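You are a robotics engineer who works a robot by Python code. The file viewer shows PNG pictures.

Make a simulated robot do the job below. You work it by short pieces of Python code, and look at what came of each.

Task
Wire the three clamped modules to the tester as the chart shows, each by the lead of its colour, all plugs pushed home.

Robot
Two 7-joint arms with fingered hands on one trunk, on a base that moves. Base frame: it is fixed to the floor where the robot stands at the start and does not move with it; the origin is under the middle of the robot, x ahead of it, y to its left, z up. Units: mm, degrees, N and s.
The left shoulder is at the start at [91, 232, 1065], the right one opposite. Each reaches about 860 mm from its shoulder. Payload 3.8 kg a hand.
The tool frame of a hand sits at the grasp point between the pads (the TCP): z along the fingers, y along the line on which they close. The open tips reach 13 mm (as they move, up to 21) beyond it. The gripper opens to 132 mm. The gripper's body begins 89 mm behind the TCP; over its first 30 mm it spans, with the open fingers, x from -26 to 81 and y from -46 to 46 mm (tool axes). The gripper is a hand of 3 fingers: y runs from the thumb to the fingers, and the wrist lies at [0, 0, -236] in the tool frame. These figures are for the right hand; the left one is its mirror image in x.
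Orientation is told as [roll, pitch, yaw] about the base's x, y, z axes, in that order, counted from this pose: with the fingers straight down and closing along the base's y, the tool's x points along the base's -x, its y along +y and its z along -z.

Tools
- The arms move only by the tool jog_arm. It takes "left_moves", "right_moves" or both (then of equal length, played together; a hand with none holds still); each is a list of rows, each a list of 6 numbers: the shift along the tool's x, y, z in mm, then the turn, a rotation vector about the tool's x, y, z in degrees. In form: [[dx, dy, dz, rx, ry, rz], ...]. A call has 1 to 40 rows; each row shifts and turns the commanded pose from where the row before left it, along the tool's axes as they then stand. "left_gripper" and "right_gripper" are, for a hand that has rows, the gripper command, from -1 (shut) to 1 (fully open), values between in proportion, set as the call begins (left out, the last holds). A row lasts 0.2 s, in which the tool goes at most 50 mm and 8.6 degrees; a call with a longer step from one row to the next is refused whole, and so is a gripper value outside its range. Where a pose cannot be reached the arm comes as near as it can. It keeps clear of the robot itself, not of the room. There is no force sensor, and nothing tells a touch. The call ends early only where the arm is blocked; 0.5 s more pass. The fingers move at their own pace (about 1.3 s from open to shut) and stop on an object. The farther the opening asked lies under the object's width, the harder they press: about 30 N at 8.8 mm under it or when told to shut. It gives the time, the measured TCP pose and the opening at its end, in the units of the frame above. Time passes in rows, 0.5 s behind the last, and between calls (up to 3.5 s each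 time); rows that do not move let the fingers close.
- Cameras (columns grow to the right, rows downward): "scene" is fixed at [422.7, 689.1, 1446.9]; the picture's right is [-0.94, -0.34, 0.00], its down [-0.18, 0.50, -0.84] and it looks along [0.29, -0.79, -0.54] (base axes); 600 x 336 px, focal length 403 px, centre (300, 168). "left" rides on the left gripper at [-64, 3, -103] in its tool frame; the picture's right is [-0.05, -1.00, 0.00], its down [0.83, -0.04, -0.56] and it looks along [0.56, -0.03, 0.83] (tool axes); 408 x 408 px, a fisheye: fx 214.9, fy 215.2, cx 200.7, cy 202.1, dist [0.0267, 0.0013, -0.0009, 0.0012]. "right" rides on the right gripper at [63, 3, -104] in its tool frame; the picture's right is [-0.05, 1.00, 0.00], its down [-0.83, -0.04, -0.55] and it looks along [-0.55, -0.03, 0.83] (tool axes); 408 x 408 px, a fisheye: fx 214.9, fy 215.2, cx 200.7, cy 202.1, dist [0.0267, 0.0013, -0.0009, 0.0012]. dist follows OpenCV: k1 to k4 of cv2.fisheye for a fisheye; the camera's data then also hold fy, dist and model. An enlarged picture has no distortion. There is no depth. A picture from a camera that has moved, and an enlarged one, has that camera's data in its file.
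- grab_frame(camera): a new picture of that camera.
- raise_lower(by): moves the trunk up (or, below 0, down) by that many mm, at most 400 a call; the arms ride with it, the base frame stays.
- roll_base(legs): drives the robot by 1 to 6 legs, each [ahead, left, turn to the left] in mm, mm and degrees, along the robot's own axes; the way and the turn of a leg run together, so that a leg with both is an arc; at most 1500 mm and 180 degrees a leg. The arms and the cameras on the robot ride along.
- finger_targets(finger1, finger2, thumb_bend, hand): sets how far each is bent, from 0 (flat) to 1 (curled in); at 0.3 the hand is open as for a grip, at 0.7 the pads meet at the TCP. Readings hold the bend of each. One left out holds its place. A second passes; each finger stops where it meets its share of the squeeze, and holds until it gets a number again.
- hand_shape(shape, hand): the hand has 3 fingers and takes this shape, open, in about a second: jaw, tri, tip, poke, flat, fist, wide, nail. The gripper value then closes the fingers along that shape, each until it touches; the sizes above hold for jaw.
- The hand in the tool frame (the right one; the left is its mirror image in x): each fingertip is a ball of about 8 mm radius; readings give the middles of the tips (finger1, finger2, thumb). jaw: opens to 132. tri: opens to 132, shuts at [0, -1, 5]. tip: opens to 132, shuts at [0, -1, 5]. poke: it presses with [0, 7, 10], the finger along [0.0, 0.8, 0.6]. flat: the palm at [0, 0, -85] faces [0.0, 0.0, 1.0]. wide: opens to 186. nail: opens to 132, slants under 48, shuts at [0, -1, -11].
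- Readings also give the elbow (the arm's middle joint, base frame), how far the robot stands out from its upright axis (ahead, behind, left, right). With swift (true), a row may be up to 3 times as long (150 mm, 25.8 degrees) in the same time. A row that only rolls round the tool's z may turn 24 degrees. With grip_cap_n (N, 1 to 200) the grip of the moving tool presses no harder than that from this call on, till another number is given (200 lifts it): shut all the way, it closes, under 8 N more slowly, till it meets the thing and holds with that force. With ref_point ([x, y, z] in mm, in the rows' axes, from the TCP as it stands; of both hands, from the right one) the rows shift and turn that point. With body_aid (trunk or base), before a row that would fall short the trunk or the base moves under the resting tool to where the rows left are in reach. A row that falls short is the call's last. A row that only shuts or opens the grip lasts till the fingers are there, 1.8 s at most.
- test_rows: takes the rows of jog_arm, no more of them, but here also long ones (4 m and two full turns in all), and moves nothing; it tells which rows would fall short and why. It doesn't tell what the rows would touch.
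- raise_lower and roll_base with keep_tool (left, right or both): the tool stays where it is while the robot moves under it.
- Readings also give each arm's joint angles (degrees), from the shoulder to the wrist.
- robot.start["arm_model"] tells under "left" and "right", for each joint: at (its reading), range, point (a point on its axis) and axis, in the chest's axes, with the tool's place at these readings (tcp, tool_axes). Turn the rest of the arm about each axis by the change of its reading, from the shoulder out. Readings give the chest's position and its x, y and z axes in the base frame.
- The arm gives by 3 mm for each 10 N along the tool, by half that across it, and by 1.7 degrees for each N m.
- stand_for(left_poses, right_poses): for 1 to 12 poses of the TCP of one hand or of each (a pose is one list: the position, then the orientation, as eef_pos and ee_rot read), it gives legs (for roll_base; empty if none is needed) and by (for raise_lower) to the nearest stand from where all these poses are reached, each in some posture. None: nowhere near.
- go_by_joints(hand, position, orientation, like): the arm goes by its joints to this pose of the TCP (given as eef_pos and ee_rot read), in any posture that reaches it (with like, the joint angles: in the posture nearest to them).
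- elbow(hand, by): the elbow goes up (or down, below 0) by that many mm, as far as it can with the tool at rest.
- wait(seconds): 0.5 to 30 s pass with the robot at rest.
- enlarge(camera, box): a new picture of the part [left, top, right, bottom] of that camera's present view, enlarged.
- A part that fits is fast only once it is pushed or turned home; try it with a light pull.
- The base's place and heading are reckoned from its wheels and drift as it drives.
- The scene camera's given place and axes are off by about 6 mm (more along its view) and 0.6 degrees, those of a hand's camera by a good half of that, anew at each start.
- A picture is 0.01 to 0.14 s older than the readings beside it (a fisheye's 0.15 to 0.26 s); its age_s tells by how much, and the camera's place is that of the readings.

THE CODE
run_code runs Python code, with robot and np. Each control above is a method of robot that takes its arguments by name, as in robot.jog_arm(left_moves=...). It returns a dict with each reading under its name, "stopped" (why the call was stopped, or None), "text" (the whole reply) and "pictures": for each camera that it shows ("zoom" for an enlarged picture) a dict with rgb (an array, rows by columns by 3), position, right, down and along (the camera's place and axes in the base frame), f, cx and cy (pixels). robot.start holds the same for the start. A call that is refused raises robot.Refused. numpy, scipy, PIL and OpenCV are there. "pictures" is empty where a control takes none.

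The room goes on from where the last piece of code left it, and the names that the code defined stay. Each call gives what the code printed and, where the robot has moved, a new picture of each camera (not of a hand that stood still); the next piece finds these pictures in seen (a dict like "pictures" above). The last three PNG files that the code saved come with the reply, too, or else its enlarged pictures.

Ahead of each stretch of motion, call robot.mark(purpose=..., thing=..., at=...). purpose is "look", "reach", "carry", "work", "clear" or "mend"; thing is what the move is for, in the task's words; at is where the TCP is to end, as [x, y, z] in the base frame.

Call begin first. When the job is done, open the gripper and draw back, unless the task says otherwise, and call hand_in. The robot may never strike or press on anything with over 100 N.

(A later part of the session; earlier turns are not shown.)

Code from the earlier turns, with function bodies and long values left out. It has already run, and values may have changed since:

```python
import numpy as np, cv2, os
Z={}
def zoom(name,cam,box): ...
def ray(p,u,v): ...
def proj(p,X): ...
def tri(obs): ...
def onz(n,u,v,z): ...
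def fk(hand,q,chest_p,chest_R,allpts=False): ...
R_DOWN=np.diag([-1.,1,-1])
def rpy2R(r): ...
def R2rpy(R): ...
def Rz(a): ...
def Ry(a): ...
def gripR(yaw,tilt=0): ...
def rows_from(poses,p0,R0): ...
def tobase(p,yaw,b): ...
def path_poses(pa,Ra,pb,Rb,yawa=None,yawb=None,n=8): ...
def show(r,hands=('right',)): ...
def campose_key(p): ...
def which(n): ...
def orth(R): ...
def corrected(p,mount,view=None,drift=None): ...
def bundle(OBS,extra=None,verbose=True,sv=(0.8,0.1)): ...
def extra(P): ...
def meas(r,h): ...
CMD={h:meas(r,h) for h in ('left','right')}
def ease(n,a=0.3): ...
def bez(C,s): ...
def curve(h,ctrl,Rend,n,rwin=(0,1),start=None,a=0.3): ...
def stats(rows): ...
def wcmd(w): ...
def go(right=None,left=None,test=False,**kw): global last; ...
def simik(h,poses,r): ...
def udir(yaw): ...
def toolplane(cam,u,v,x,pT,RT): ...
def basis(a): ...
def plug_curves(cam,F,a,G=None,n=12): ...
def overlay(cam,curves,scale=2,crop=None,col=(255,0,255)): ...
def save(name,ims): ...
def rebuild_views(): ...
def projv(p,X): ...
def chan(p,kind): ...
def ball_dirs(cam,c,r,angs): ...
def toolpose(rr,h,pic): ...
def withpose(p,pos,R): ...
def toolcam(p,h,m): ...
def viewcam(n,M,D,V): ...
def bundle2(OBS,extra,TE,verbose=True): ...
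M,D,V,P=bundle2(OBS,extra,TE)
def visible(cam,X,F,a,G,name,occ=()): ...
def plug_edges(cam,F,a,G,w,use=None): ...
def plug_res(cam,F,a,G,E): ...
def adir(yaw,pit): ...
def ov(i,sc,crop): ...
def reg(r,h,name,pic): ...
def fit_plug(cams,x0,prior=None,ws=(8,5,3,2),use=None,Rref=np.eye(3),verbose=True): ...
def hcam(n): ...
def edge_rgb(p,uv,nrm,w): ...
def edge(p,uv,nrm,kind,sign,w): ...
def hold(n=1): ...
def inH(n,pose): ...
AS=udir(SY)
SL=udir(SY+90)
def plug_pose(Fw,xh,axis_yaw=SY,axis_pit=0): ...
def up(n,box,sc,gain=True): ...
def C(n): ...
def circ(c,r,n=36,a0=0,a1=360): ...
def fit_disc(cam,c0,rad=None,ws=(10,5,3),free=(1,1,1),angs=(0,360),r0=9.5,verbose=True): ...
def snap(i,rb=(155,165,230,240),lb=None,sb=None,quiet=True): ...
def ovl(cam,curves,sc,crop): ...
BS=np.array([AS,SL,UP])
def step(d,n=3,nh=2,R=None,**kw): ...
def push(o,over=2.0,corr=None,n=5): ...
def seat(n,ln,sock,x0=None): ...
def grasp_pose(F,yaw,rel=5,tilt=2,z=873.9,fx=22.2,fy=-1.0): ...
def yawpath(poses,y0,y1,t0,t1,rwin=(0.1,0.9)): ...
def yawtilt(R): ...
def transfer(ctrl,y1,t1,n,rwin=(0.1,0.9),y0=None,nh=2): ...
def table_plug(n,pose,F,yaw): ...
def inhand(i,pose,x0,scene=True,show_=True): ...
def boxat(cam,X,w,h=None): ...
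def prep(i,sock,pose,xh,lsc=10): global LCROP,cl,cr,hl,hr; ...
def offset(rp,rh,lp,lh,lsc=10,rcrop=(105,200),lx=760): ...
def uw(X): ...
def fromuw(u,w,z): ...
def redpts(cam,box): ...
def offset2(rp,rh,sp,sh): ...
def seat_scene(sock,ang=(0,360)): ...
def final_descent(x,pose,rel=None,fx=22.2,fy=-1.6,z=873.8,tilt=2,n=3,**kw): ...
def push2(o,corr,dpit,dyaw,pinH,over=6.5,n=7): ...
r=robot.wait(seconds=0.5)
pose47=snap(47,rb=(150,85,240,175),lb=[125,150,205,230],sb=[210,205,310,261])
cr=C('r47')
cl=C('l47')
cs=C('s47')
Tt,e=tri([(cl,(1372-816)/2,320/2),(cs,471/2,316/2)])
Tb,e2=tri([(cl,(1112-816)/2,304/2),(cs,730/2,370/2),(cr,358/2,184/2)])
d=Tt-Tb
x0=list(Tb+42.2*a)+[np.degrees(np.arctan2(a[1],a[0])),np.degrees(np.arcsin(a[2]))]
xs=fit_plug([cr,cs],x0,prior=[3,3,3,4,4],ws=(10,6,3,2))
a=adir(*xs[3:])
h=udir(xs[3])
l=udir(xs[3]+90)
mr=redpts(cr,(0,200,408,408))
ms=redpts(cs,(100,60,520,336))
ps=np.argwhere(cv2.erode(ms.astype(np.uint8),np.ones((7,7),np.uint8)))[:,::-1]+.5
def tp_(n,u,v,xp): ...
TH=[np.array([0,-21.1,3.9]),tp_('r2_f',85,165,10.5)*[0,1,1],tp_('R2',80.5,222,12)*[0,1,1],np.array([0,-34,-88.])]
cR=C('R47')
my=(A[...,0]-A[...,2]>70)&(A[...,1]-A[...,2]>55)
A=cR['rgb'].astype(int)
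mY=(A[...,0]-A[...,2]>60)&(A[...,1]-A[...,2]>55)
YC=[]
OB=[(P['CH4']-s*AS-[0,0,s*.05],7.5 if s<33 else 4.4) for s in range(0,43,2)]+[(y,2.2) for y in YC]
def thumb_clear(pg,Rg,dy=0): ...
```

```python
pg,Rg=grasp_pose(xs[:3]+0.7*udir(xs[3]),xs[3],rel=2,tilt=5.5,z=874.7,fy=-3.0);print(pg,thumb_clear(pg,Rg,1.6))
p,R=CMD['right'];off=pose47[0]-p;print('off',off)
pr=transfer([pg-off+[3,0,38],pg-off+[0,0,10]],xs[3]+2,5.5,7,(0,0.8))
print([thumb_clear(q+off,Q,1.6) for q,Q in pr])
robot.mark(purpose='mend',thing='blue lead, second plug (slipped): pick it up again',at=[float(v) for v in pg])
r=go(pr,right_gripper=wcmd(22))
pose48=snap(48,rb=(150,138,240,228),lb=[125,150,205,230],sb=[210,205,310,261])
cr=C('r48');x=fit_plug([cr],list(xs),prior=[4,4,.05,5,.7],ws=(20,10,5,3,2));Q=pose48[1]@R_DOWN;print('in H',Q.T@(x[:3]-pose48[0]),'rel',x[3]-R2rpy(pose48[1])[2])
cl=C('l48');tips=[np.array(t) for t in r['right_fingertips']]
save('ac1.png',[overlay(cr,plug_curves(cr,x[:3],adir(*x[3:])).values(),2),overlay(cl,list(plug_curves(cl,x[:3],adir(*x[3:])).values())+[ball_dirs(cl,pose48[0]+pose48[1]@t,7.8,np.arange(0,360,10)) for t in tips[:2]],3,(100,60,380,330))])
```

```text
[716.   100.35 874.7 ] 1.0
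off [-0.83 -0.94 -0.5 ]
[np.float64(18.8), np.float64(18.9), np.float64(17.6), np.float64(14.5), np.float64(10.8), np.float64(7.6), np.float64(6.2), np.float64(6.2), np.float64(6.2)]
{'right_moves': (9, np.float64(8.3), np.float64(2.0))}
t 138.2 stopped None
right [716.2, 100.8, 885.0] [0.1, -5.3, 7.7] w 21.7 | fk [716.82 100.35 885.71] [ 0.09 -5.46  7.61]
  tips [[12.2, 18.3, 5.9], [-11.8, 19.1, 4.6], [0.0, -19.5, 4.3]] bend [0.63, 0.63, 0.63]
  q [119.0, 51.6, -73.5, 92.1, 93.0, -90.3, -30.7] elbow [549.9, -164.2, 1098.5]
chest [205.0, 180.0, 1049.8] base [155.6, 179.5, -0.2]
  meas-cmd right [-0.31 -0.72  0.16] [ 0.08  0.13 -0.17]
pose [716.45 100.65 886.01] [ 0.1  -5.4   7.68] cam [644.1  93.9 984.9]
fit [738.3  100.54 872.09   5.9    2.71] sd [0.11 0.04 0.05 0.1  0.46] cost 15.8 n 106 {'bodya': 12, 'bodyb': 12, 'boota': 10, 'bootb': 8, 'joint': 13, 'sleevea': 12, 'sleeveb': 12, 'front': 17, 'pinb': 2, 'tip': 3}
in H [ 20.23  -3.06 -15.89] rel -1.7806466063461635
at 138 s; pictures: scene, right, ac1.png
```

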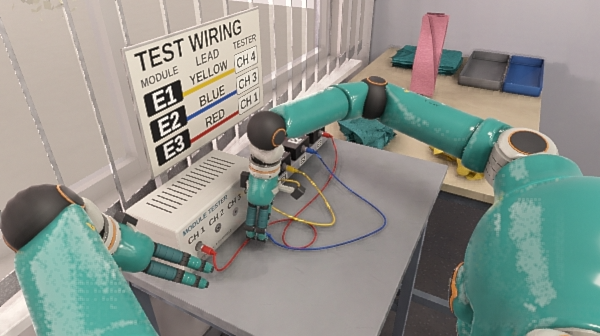

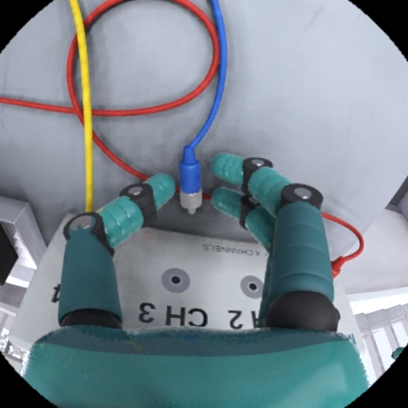

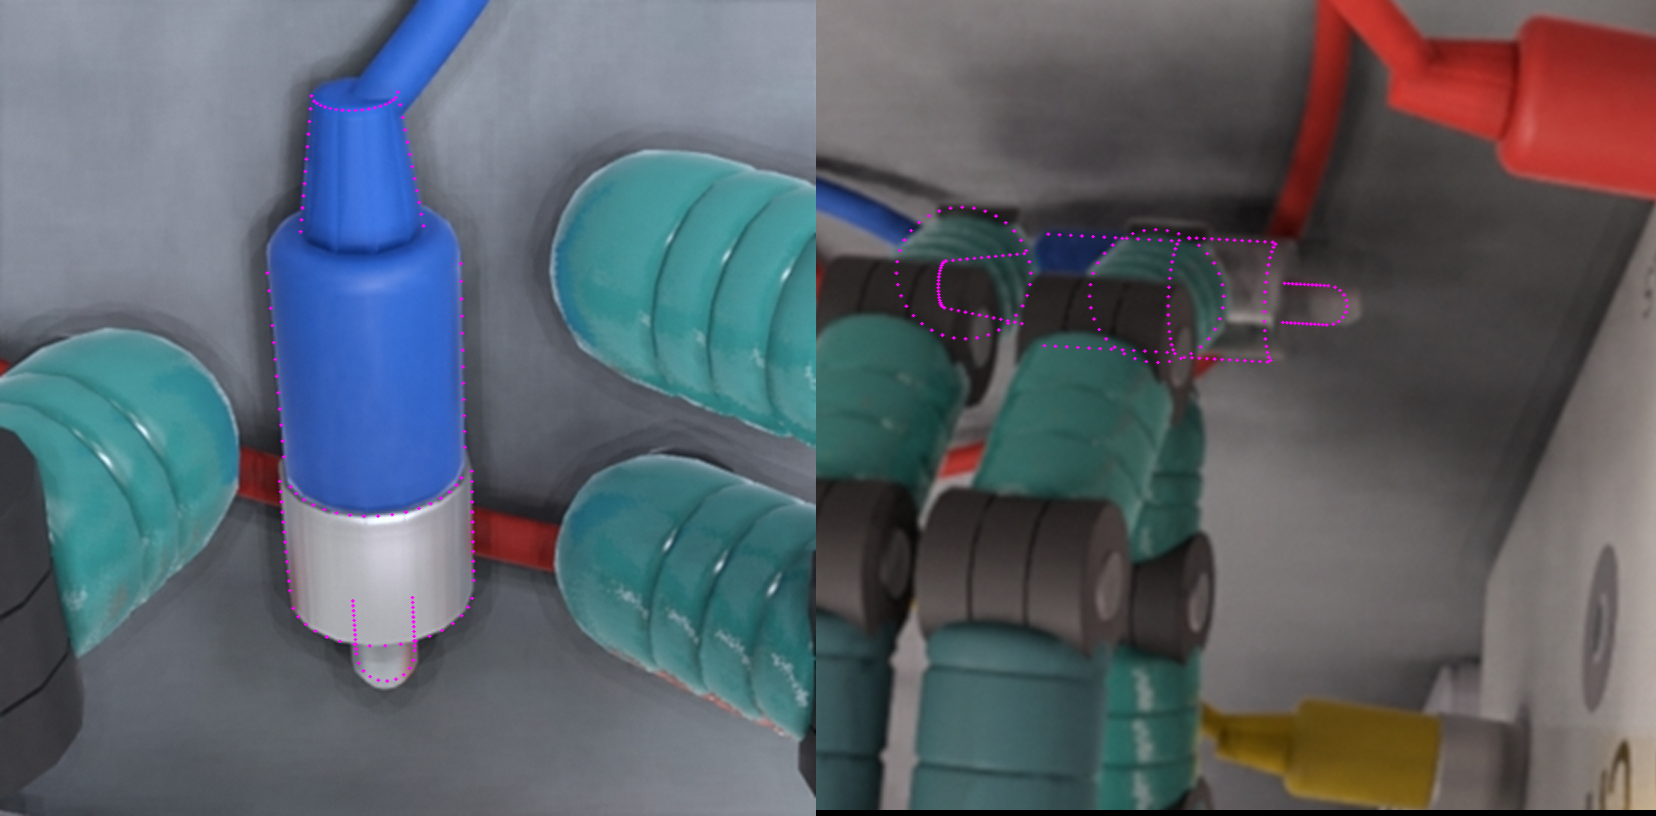

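```python
p,R=CMD['right']
pr=curve('right',[p+[0,0,-11.3]],R,3,a=0.45);pr+=[pr[-1]]
r=go(pr)
r=go(hold(5),right_gripper=-1)
pose49=snap(49,rb=(155,150,230,225),lb=[125,150,205,230],sb=[210,205,310,261])
xh=inhand(49,pose49,[22.5,-3,-5.8,-5,-2.5],scene=False,show_=False)
cams=[hcam('r49'),inH('l49',pose49)]
save('ad1.png',[overlay(c,list(plug_curves(c,xh[:3],adir(*xh[3:])).values()),2) for c in cams])
```

```text
{'right_moves': (4, np.float64(5.3), np.float64(0.0))}
t 139.1 stopped None
right [717.3, 101.0, 875.6] [0.2, -5.4, 7.7] w 21.8 | fk [717.12 101.32 876.03] [ 0.21 -5.57  7.63]
  tips [[11.4, 19.3, 5.1], [-11.8, 19.1, 4.6], [0.0, -19.5, 4.3]] bend [0.63, 0.63, 0.63]
  q [118.0, 51.4, -73.7, 92.4, 92.1, -89.4, -30.5] elbow [550.6, -164.9, 1094.0]
chest [204.9, 180.1, 1049.8] base [155.6, 179.5, -0.2]
  meas-cmd right [ 0.38 -0.14  1.91] [ 0.2   0.04 -0.15]
{'right_moves': (5, np.float64(0.0), np.float64(0.0))}
t 141.0 stopped None
right [716.2, 101.7, 875.7] [0.2, -5.3, 7.7] w 9.7 | fk [715.97 101.7  874.32] [ 0.13 -5.39  7.7 ]
  tips [[12.0, 12.0, 4.7], [-11.5, 12.4, 4.6], [-0.5, -11.7, 3.5]] bend [0.68, 0.68, 0.67]
  q [117.9, 51.3, -73.8, 92.5, 92.1, -89.4, -30.4] elbow [550.6, -164.9, 1094.0]
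chest [204.9, 180.1, 1049.8] base [155.6, 179.5, -0.2]
  meas-cmd right [-0.74  0.4   1.11] [ 0.14  0.18 -0.12]
pose [716.09 101.3  875.26] [ 0.16 -5.39  7.69] cam [643.9  93.5 973.4]
fit [22.74 -1.74 -6.35 -4.04 -1.66] sd [0.45 0.06 0.52 0.19 0.54] cost 11.6 n 53 {'boota': 1, 'bootb': 2, 'joint': 5, 'sleevea': 11, 'sleeveb': 4, 'front': 17, 'pina': 1, 'pinb': 1, 'tip': 6}
at 141 s; pictures: scene, right, ad1.png
```

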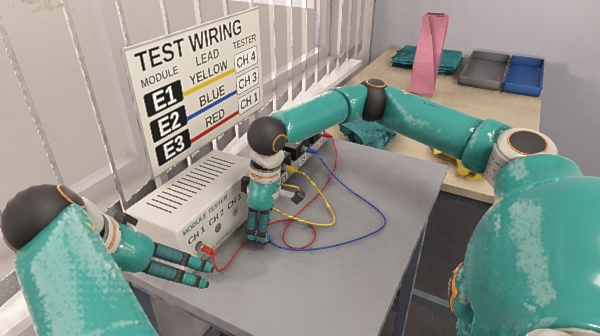

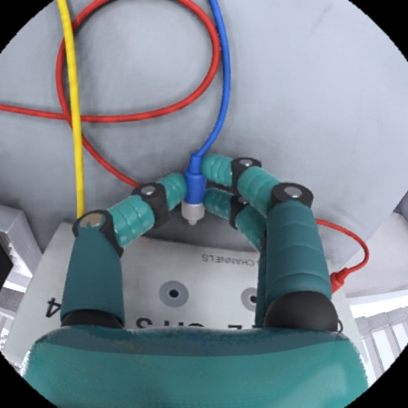

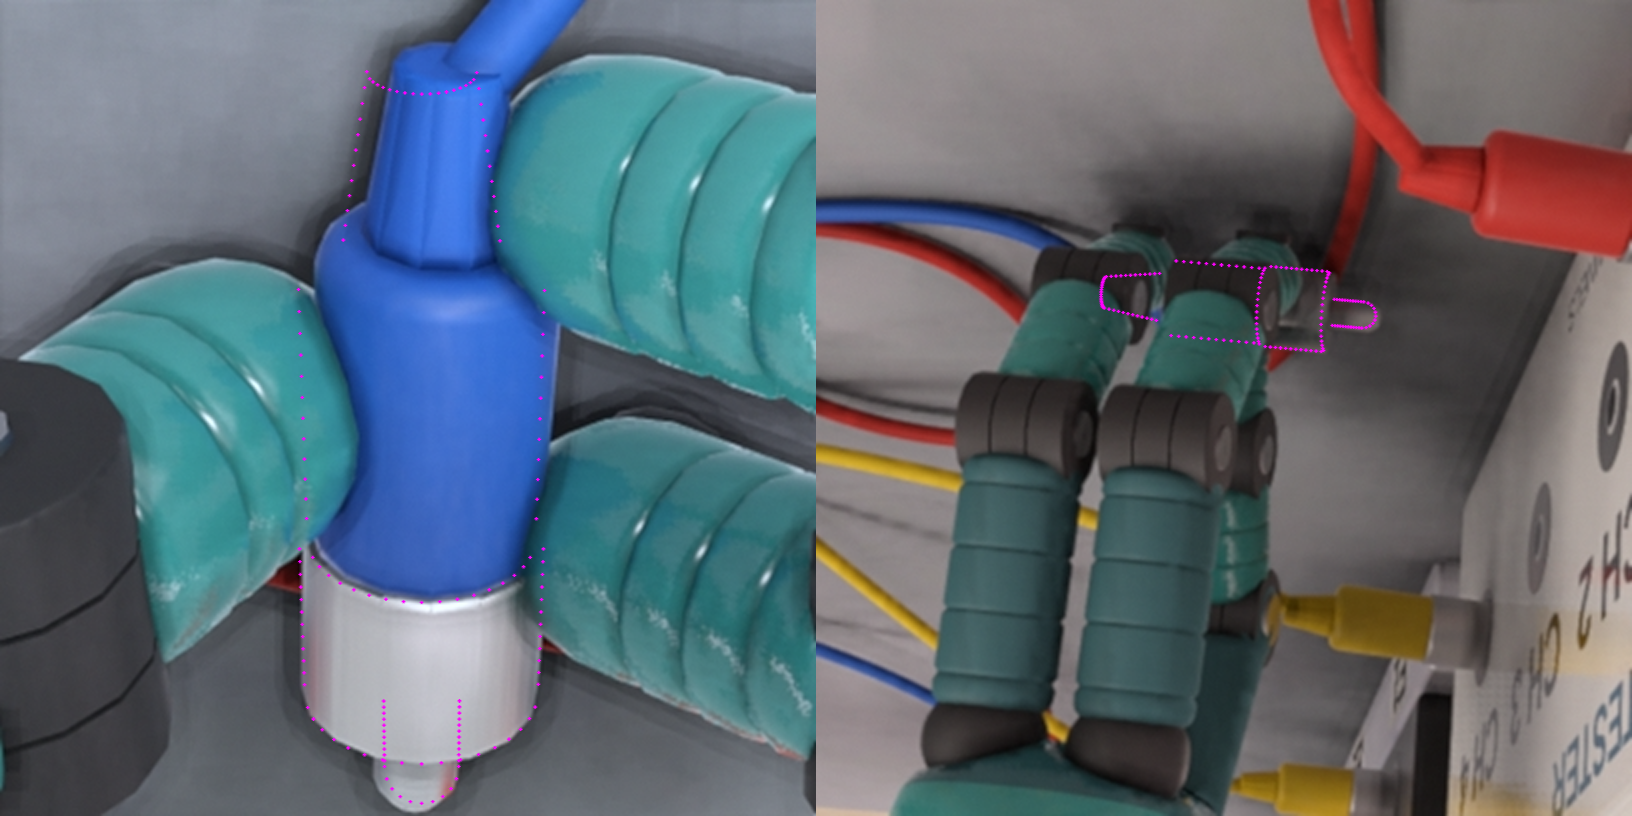

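View /workdir/runs/start0/ad1.png

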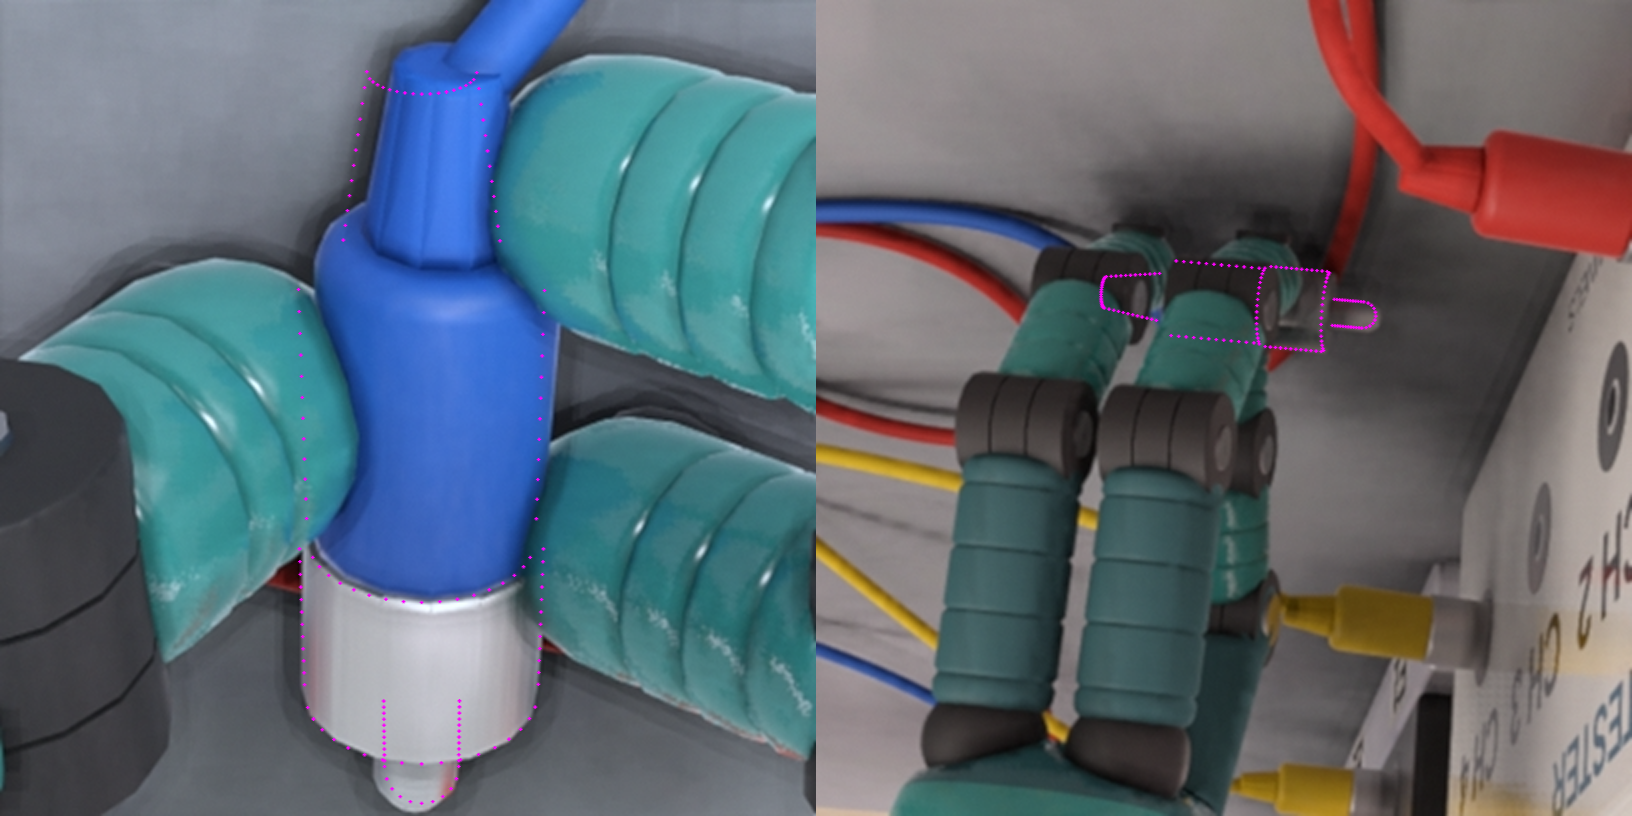

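```python
xh=np.array([22.6,-1.95,-6.1,-6.3,-2.0])
pe,Re=plug_pose(P['CH3']-14.8*AS-0.2*SL-[0,0,0.2],xh);print(pe,R2rpy(Re))
p,R=CMD['right'];ye,te=yawtilt(Re)
pr=transfer([p+[0,1,32],pe-20*AS,pe],ye,te,9,(0.25,0.85))
print([thumb_clear(q,Q,9) for q,Q in pr])
robot.mark(purpose='carry',thing='blue lead, second plug to CH 3',at=[float(v) for v in pe])
r=go(pr)
pose50=snap(50,lb=boxat('left',P['CH3'],68))
ims,x,Fw,aw=prep(50,'CH3',pose50,xh)
save('ae1.png',ims);save('ae2.png',[up('r50',(105,200,295,400),4),up('l50',(120,150,235,255),7)])
```

```text
[742.96  97.43 916.45] [ 0.   -2.01 -2.  ]
[np.float64(4.9), np.float64(8.3), np.float64(13.1), np.float64(17.9), np.float64(22.0), np.float64(24.9), np.float64(24.6), np.float64(23.9), np.float64(23.6), np.float64(23.6), np.float64(23.6)]
{'right_moves': (11, np.float64(8.4), np.float64(2.2))}
t 143.4 stopped None
right [740.8, 99.0, 916.8] [0.2, -2.1, -2.2] w 9.4 | fk [742.43  98.34 917.2 ] [ 0.2  -2.03 -2.12]
  tips [[12.0, 12.0, 4.7], [-11.5, 12.4, 4.6], [-0.2, -12.0, 3.1]] bend [0.68, 0.68, 0.67]
  q [123.9, 48.2, -74.0, 79.5, 97.8, -95.4, -28.8] elbow [558.0, -141.2, 1113.3]
chest [206.6, 180.0, 1045.2] base [155.6, 179.5, -0.2]
  meas-cmd right [-1.33  1.23  0.54] [ 0.2  -0.06 -0.15]
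pose [741.25  98.23 917.16] [ 0.2  -2.04 -2.15] cam [ 674.   102.5 1019.2]
disc [-0.91 -0.2  -1.13 10.65] cost 10.2 n 39
disc in right picture [[201.12 344.18]]
fit [22.45 -2.11 -6.11 -6.35 -0.87] sd [0.12 0.05 0.1  0.14 0.39] cost 16.8 n 60 {'bodya': 1, 'bodyb': 6, 'boota': 2, 'joint': 10, 'sleevea': 10, 'sleeveb': 5, 'front': 17, 'tip': 4}
one-view offset of pin centre [-9.28  0.31  1.76] axis yaw err -0.19655380898776187 pitch 1.1322876444254366
left crop (155, 169, 230, 249) socket [[205.45 204.54]] pin [[172.45 202.89]]
at 143 s; pictures: scene, right, ae1.png, ae2.png
```

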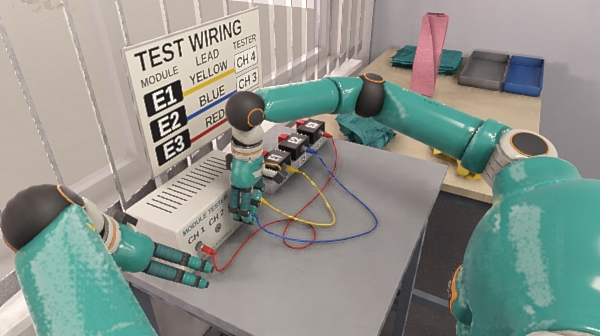

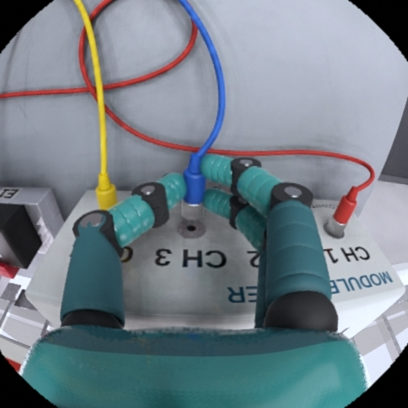

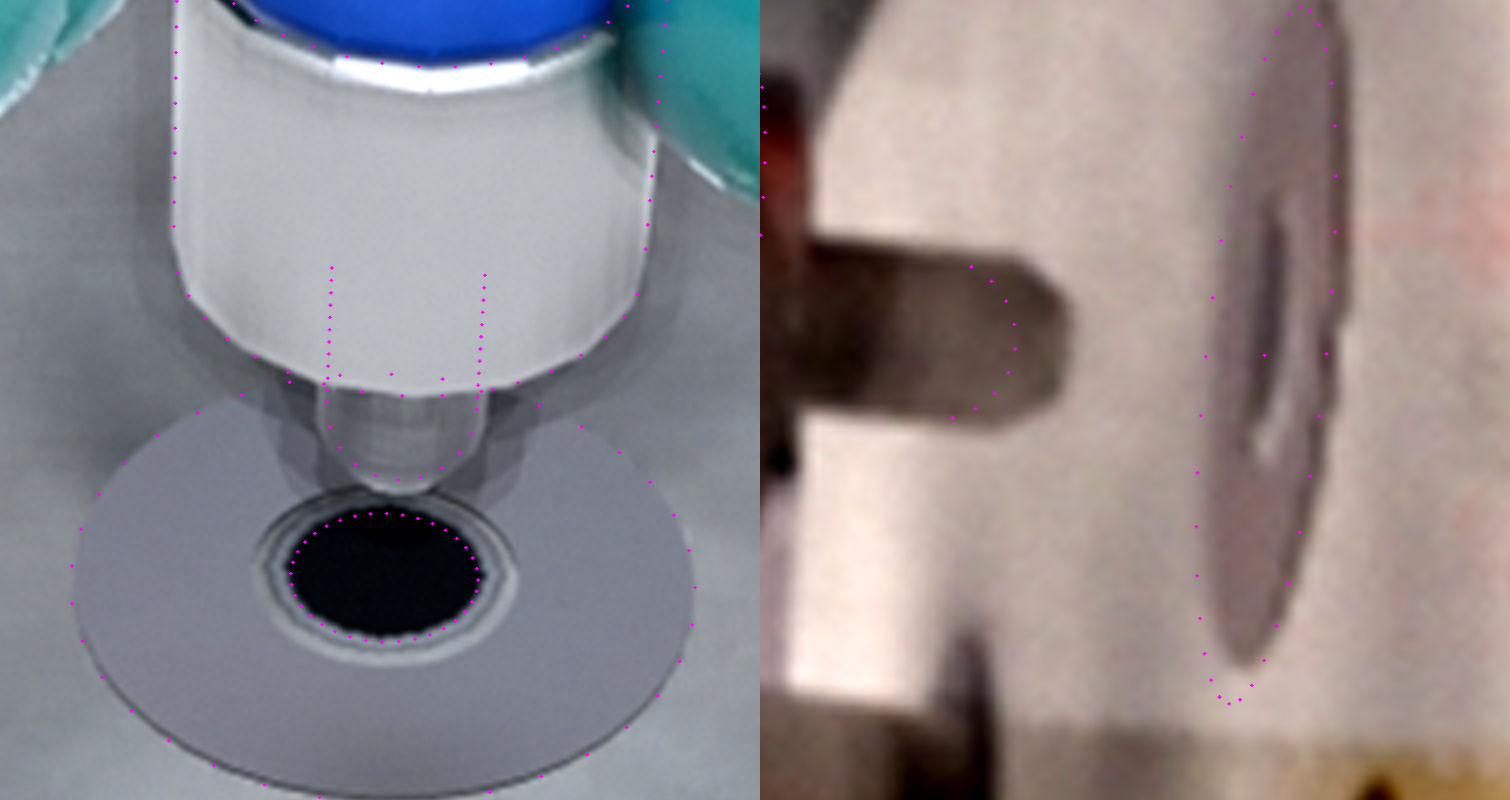

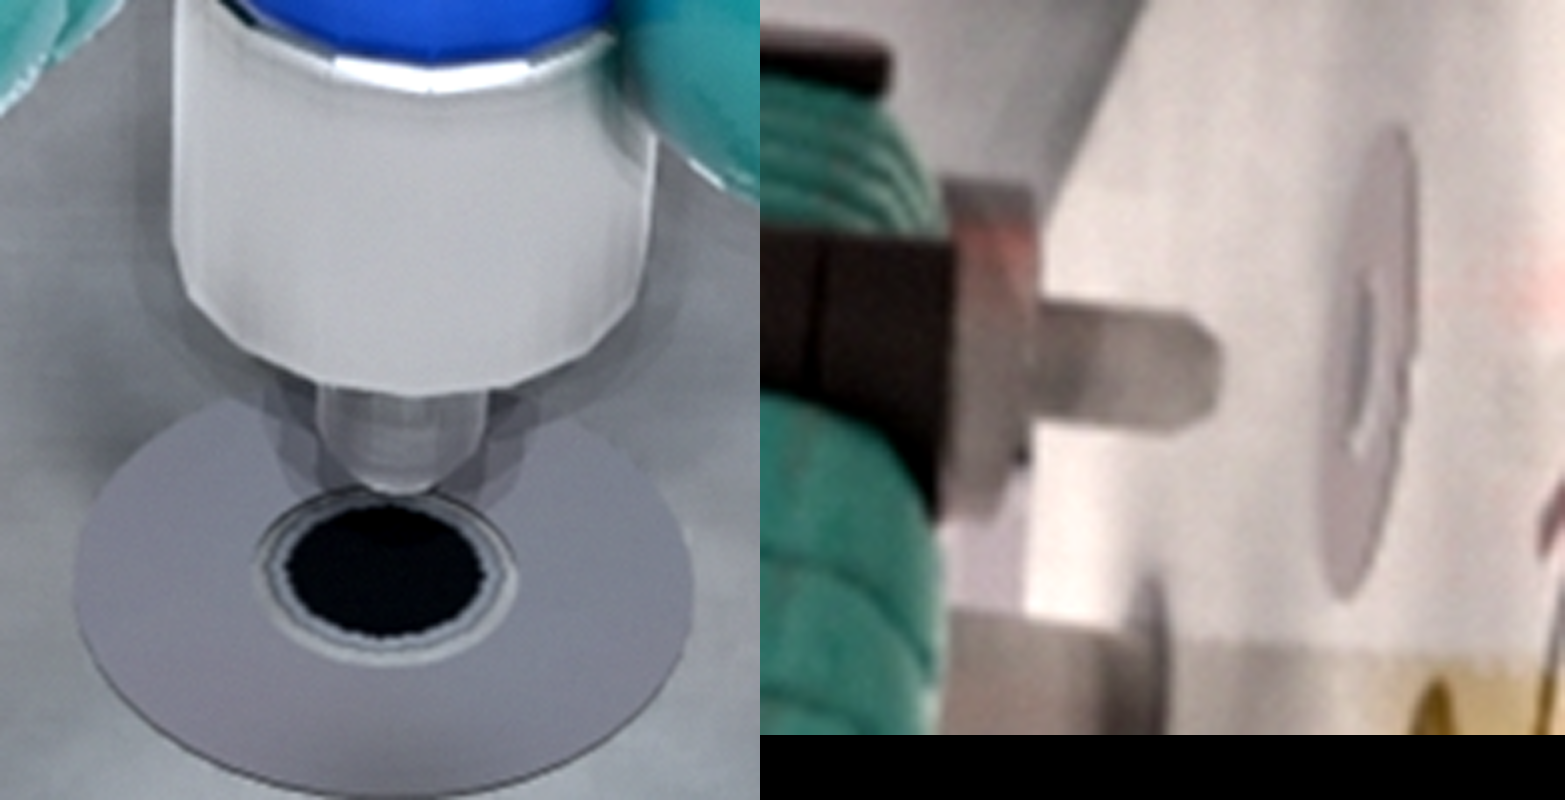

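```python
o=offset((402,412),(385,576),(990,344),(1281,327))
THING='blue lead, plug into CH 3'
if np.abs(o[1:]).max()<2.2:
    r=push2(o,[0,-o[1],-o[2]*0.85],0,0,x[:3]+6.55*adir(*x[3:]),over=7.0,n=8)
    pose51=snap(51,lb=boxat('left',P['CH3'],68))
    print('moved',BS@(pose51[0]-pose50[0]))
    save('af2.png',[up('r51',(100,150,310,400),3),up('l51',(120,150,235,255),7)])
```

```text
offset [-8.98  0.32  1.71] [0.5, 0.5] [0.6, 0.6]
{'right_moves': (10, np.float64(3.0), np.float64(0.0))}
t 145.5 stopped None
right [758.5, 94.8, 915.8] [0.1, -1.4, -1.8] w 9.8 | fk [758.47  95.   916.46] [ 0.15 -1.56 -1.83]
  tips [[12.0, 12.0, 4.7], [-11.5, 12.4, 4.6], [-0.2, -12.0, 3.1]] bend [0.68, 0.68, 0.67]
  q [123.7, 46.2, -74.1, 73.5, 97.2, -95.9, -33.2] elbow [561.7, -128.3, 1109.5]
chest [204.5, 180.0, 1046.3] base [155.5, 179.5, -0.2]
  meas-cmd right [-6.7   1.03  1.13] [0.14 0.53 0.19]
pose [758.24  95.21 915.7 ] [ 0.1  -1.47 -1.8 ] cam [ 692.2  100.7 1017.2]
moved [17.25 -0.54 -1.47]
at 146 s; pictures: scene, right, af2.png
```

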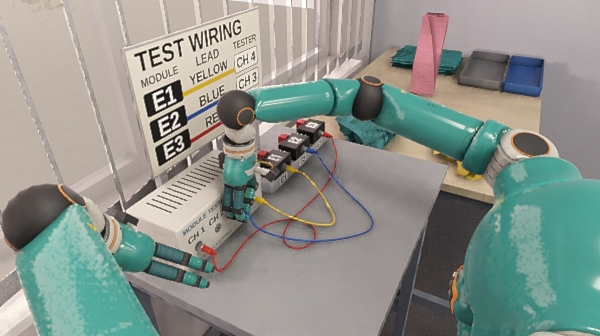

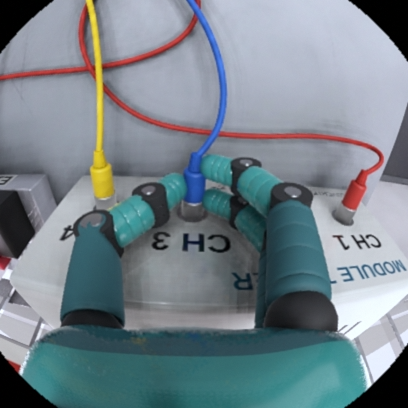

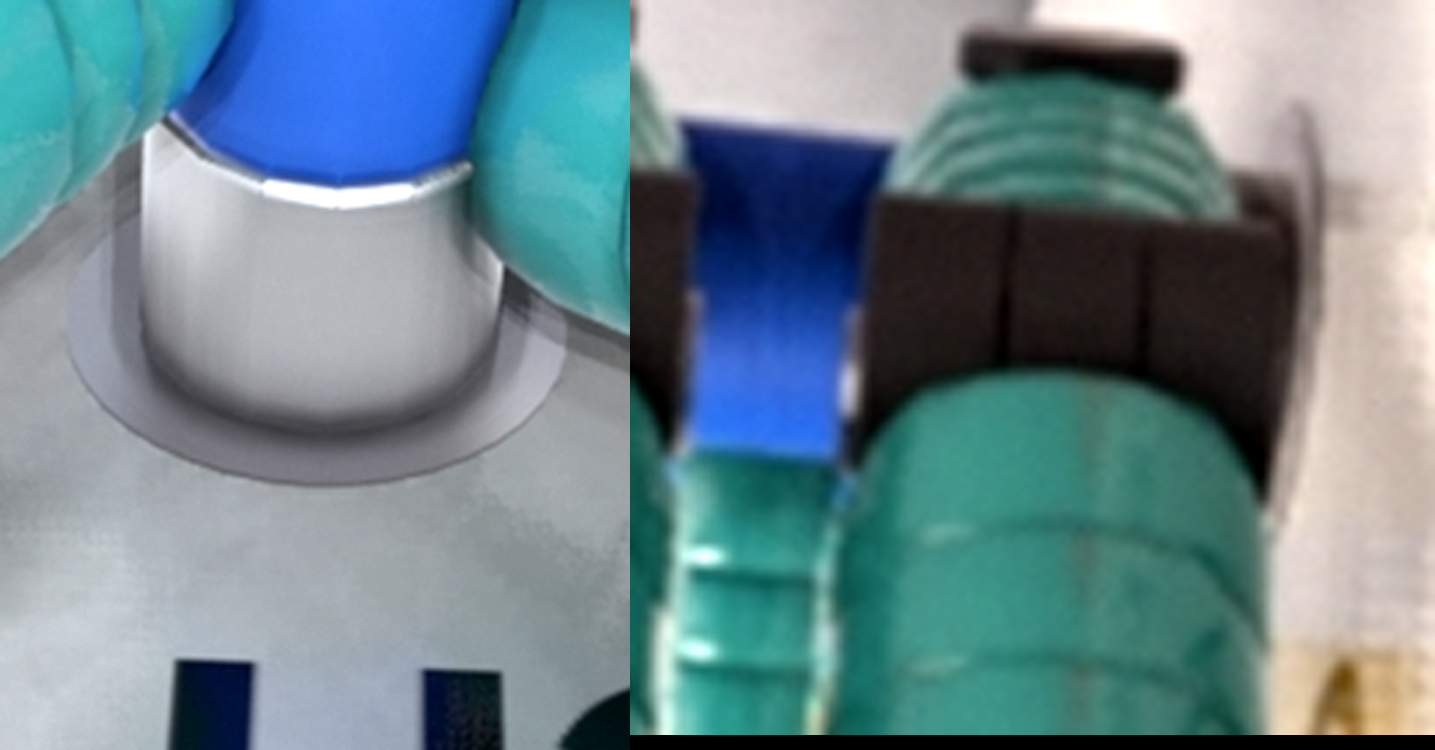

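```python
r=step([-7.3,0,0],3,2)
pose52=snap(52)
print('moved',BS@(pose52[0]-pose50[0]))
save('ag1.png',[up('r51',(100,150,310,400),3),up('r52',(100,150,310,400),3)])
```

```text
{'right_moves': (5, np.float64(3.4), np.float64(0.0))}
t 146.6 stopped None
right [757.6, 94.9, 915.6] [0.3, -2.0, -2.1] w 9.8 | fk [757.47  96.25 914.84] [ 0.23 -2.03 -2.15]
  tips [[12.0, 12.0, 4.7], [-11.5, 12.4, 4.6], [-0.2, -12.0, 3.1]] bend [0.68, 0.68, 0.67]
  q [123.6, 46.8, -73.9, 75.0, 96.9, -95.6, -32.0] elbow [561.0, -132.8, 1112.4]
chest [205.9, 181.3, 1044.9] base [155.7, 179.5, -0.2]
  meas-cmd right [-0.46  0.66  0.23] [ 0.27 -0.01 -0.11]
pose [757.31  95.13 915.27] [ 0.23 -2.02 -2.13] cam [ 690.4   99.3 1017.1]
moved [16.33 -0.75 -1.89]
at 147 s; pictures: scene, ag1.png
```

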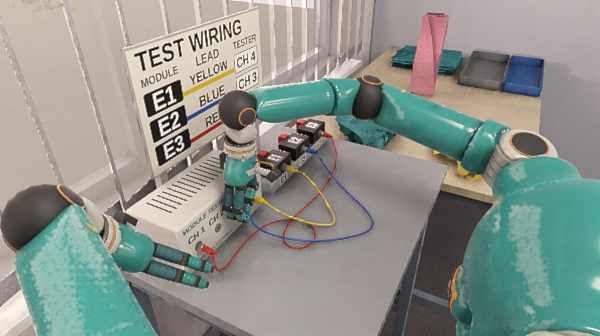

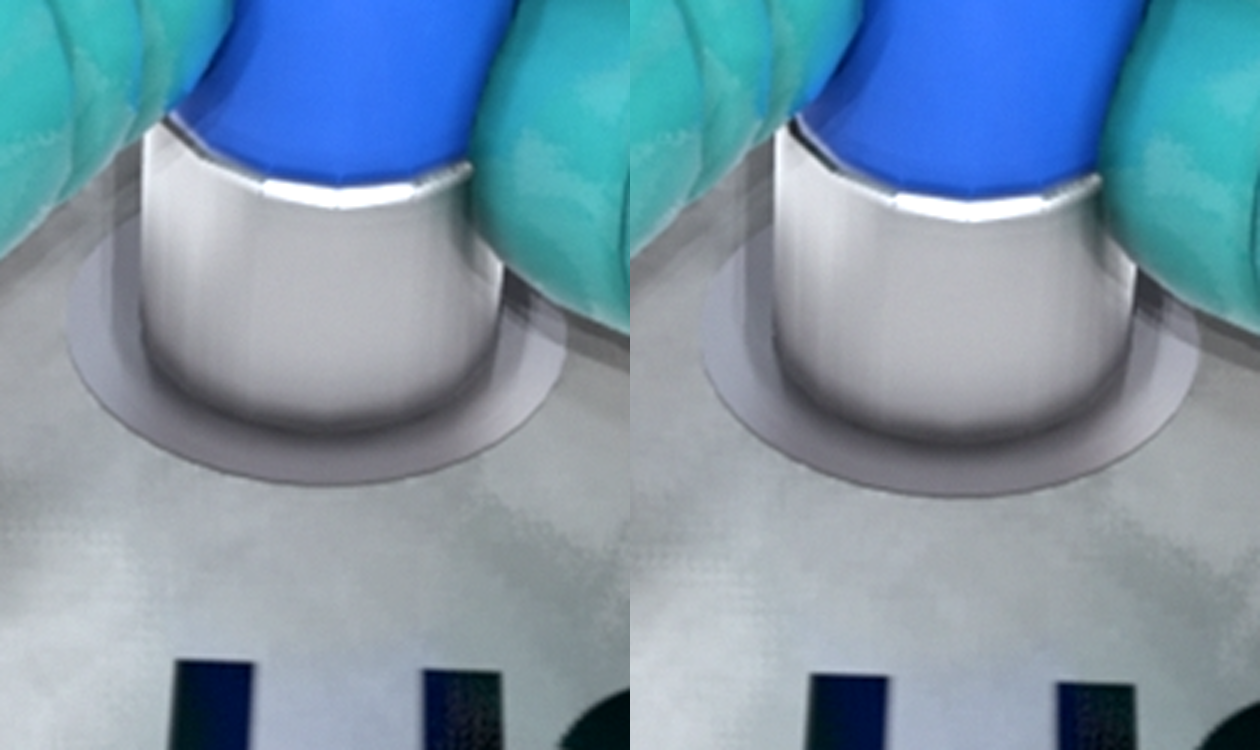

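```python
pend=np.array([560,10,1030.])
robot.mark(purpose='clear',thing='blue lead, plug in CH 3',at=[float(v) for v in pend])
r=go(hold(3),right_gripper=wcmd(27))
p,R=CMD['right']
pr=curve('right',[p+[-6,1,90],p+[-70,-20,110],pend],gripR(-2,2),13);pr+=[pr[-1]]
pl0,Rl=CMD['left'];pl=curve('left',[pl0+[-40,55,45]],Rl,13);pl+=[pl[-1]]
t=go(pr,pl,test=True)
if 'every row' in t['text']:
    r=go(pr,pl)
    ims=[seat_scene(k) for k in['E1','E2','E3','CH4','CH3','CH1']]
    save('ah1.png',[np.vstack([ims[i],ims[i+3]]) for i in range(3)])
    zoom('s_end','scene',[170,105,400,285]);save('ah2.png',[up('s_end',(0,0,600,336),2,False)])
```

```text
{'right_moves': (3, np.float64(0.0), np.float64(0.0))}
t 148.0 stopped None
right [757.5, 94.9, 915.6] [0.3, -2.0, -2.1] w 27.2 | fk [757.41  96.25 914.84] [ 0.23 -2.03 -2.16]
  tips [[12.1, 22.1, 4.8], [-12.0, 22.1, 4.9], [0.3, -22.4, 4.0]] bend [0.61, 0.62, 0.62]
  q [123.6, 46.8, -73.9, 75.0, 96.9, -95.6, -32.0] elbow [560.2, -133.8, 1111.0]
chest [205.9, 181.3, 1044.9] base [155.6, 179.5, -0.2]
  meas-cmd right [-0.52  0.65  0.22] [ 0.27 -0.01 -0.12]
{'right_moves': (14, np.float64(26.4), np.float64(0.0)), 'left_moves': (14, np.float64(7.9), np.float64(0.0))}
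every row is in reach
left fingertips at the last pose, as now bent (base frame): [[655.0, 403.0, 1031.0], [655.0, 384.0, 1045.0], [804.0, 399.0, 1039.0]]
right fingertips at the last pose, as now bent (base frame): [[548.0, 33.0, 1025.0], [572.0, 32.0, 1026.0], [559.0, -13.0, 1026.0]]
{'right_moves': (14, np.float64(26.4), np.float64(0.0)), 'left_moves': (14, np.float64(7.9), np.float64(0.0))}
t 151.2 stopped None
right [559.8, 10.7, 1030.6] [0.1, -2.1, -2.1] w 27.1 | fk [ 558.49   11.07 1029.75] [ 0.15 -2.04 -2.12]
  tips [[12.1, 22.1, 4.8], [-12.0, 22.1, 4.9], [0.0, -22.1, 4.0]] bend [0.61, 0.62, 0.62]
  q [131.0, 75.4, -62.0, 118.3, 118.8, -104.4, -9.9] elbow [468.5, -263.9, 1175.4]
left [728.2, 398.3, 1042.1] [-0.1, 35.0, 91.7] w 132.1 | fk [ 728.55  399.31 1041.59] [-0.08 35.06 91.72]
  tips [[-11.4, 72.9, 5.6], [12.5, 74.1, 5.0], [0.1, -75.0, 4.3]] bend [0.3, 0.3, 0.3]
  q [132.4, 81.3, -86.0, 78.6, -42.6, 83.5, 30.4] elbow [455.3, 641.6, 1167.8]
chest [204.9, 180.5, 1048.8] base [155.6, 179.5, -0.2]
  meas-cmd right [-0.86  0.88  0.18] [ 0.12 -0.07 -0.11]
  meas-cmd left [-0.52  0.13 -0.49] [-0.03 -0.07 -0.24]
E1 sleeve front - hole [0.25 0.01 0.15] yaw -0.2 pitch 1.3
E2 sleeve front - hole [-0.03 -0.02  0.08] yaw -0.2 pitch 1.4
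E3 sleeve front - hole [-0.09 -0.01 -0.1 ] yaw -0.1 pitch 2.8
CH4 sleeve front - hole [ 0.33  0.08 -0.41] yaw -0.1 pitch 2.9
CH3 sleeve front - hole [ 0.04 -0.03  0.09] yaw -0.1 pitch 0.3
CH1 sleeve front - hole [ 0.36  0.04 -0.05] yaw -0.5 pitch 3.2
s_end (336, 600, 3) {'position': array([ 422.7,  689.1, 1446.9]), 'right': array([-0.94, -0.34,  0.  ]), 'down': array([-0.18,  0.5 , -0.84]), 'along': array([ 0.29, -0.79, -0.54]), 'f': 751.6, 'cx': 328.0, 'cy': 117.6, 'age_s': 0.111}
at 151 s; pictures: scene, right, left, ah1.png, ah2.png
```

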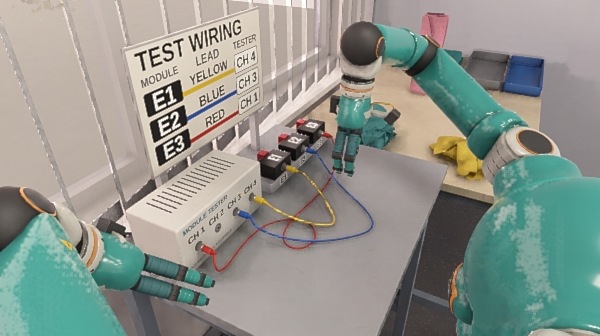

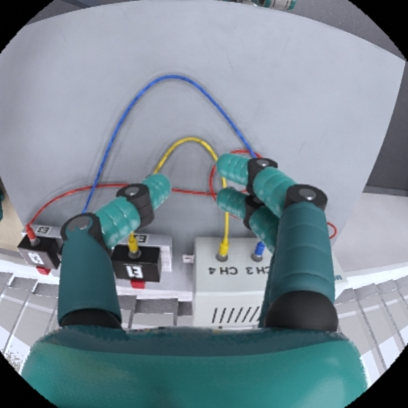

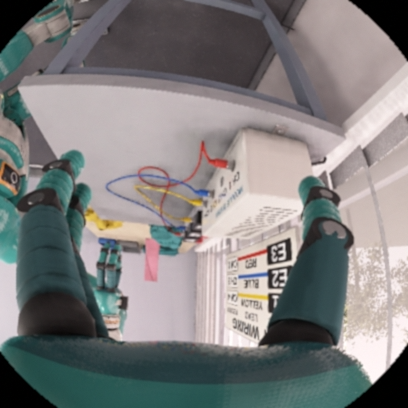

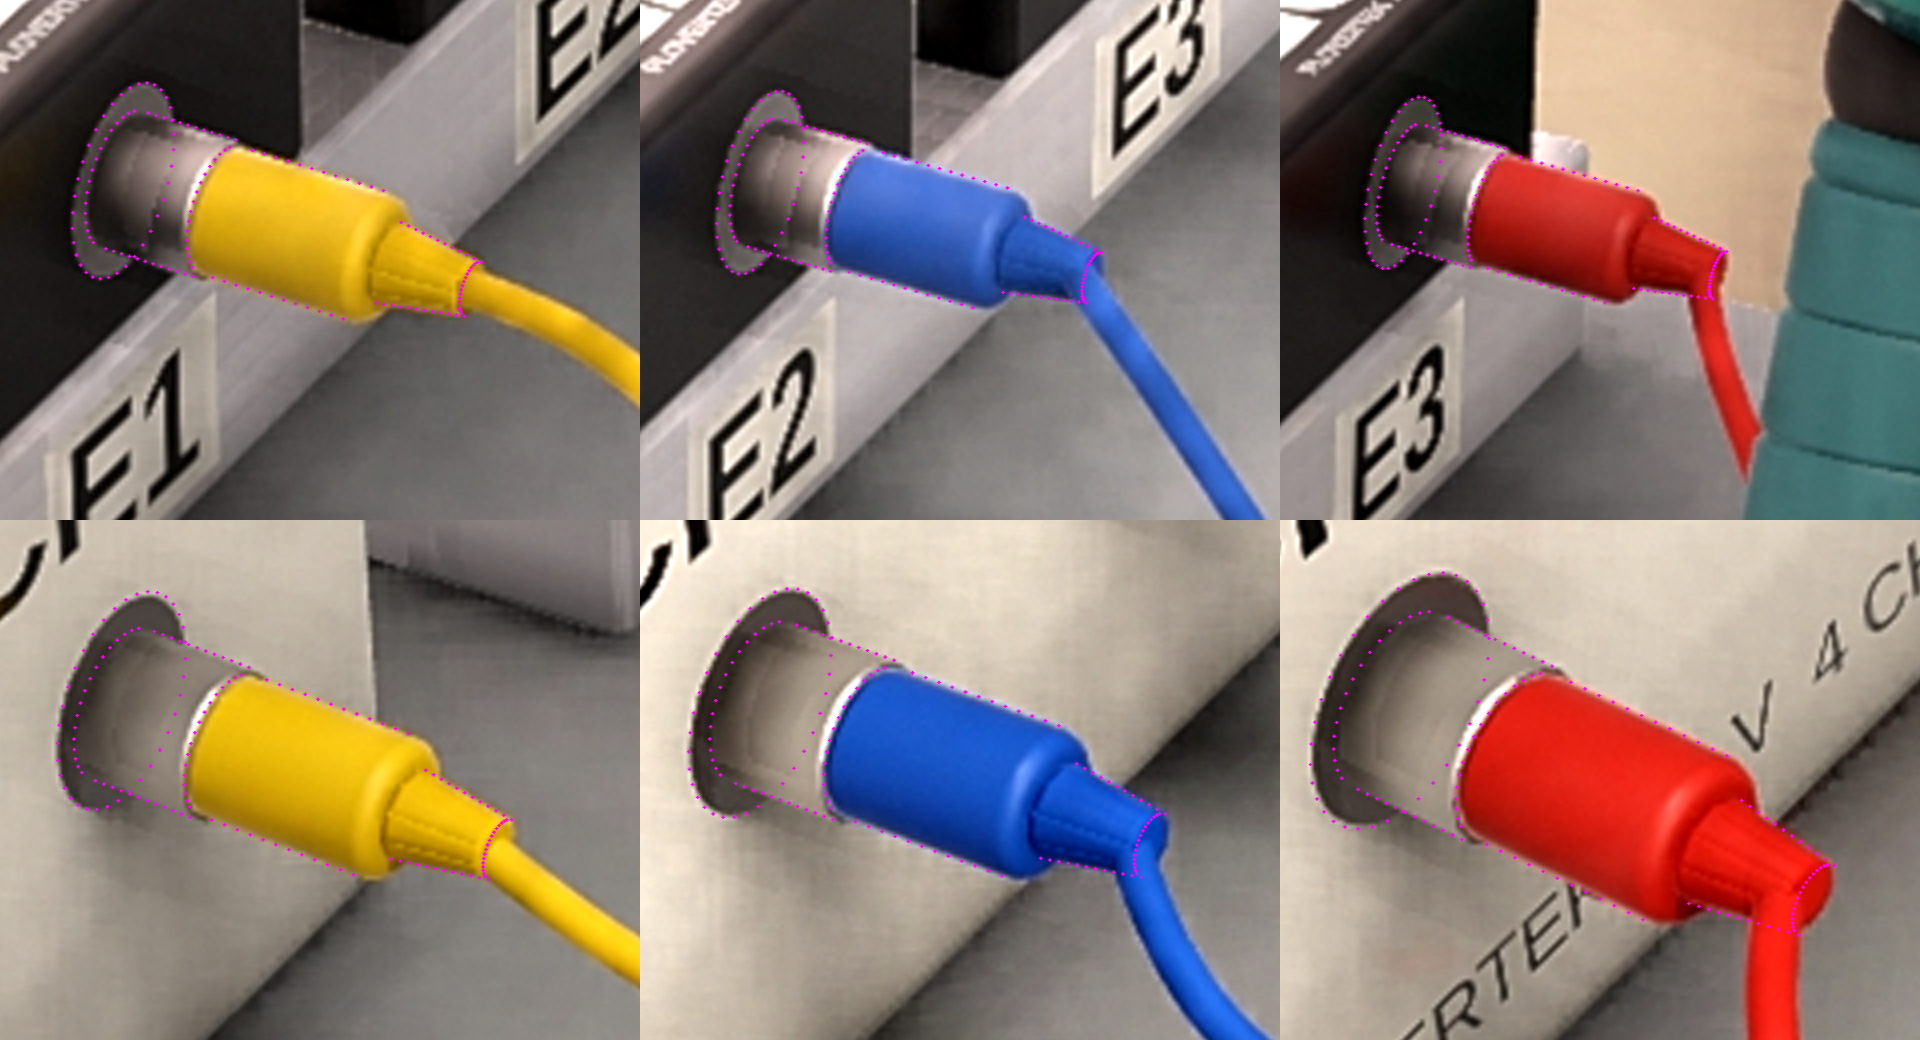

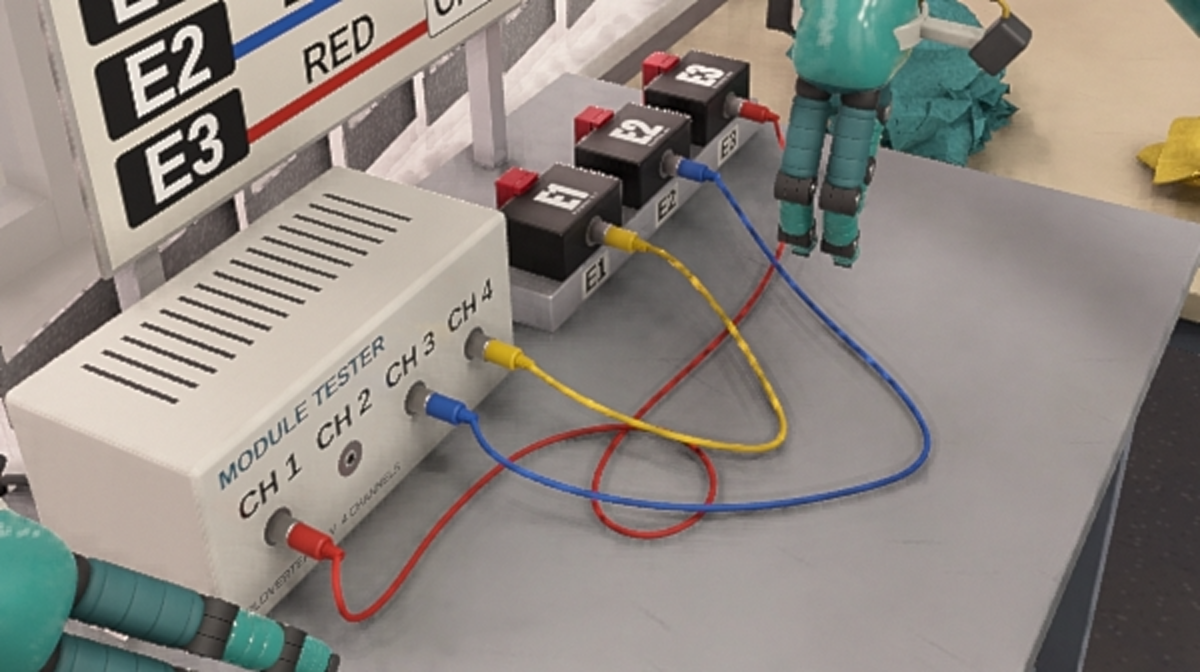

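```python
robot.mark(purpose='clear',thing='hands clear of the leads',at=[float(v) for v in CMD['right'][0]])
r=go(hold(1),right_gripper=1)
for k in['E1','E2','E3','CH4','CH3','CH1']: seat_scene(k)
zoom('s_end','scene',[115,0,415,290]);save('ai.png',[up('s_end',(0,0,600,336),2,False)])
```

```text
{'right_moves': (1, np.float64(0.0), np.float64(0.0))}
t 152.6 stopped None
right [559.9, 10.6, 1030.8] [0.2, -2.1, -2.2] w 131.4 | fk [ 558.75   11.08 1030.  ] [ 0.2  -2.03 -2.11]
  tips [[11.6, 74.4, 5.1], [-12.3, 74.1, 5.3], [-0.1, -74.5, 4.1]] bend [0.3, 0.3, 0.3]
  q [131.0, 75.4, -62.0, 118.2, 118.8, -104.4, -10.0] elbow [468.5, -263.9, 1175.4]
chest [204.8, 180.5, 1048.8] base [155.6, 179.5, -0.2]
  meas-cmd right [-0.68  0.84  0.4 ] [ 0.2  -0.07 -0.15]
E1 sleeve front - hole [0.21 0.   0.12] yaw -0.3 pitch 1.2
E2 sleeve front - hole [-0.05 -0.02  0.07] yaw -0.2 pitch 1.4
E3 sleeve front - hole [-0.09 -0.01 -0.1 ] yaw -0.1 pitch 2.8
CH4 sleeve front - hole [ 0.31  0.08 -0.42] yaw -0.0 pitch 2.9
CH3 sleeve front - hole [ 0.03 -0.03  0.08] yaw -0.1 pitch 0.3
CH1 sleeve front - hole [ 0.37  0.04 -0.03] yaw -0.5 pitch 3.2
s_end (336, 600, 3) {'position': array([ 422.7,  689.1, 1446.9]), 'right': array([-0.94, -0.34,  0.  ]), 'down': array([-0.18,  0.5 , -0.84]), 'along': array([ 0.29, -0.79, -0.54]), 'f': 466.5, 'cx': 340.6, 'cy': 194.6, 'age_s': 0.107}
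at 153 s; pictures: scene, right, ai.png
```

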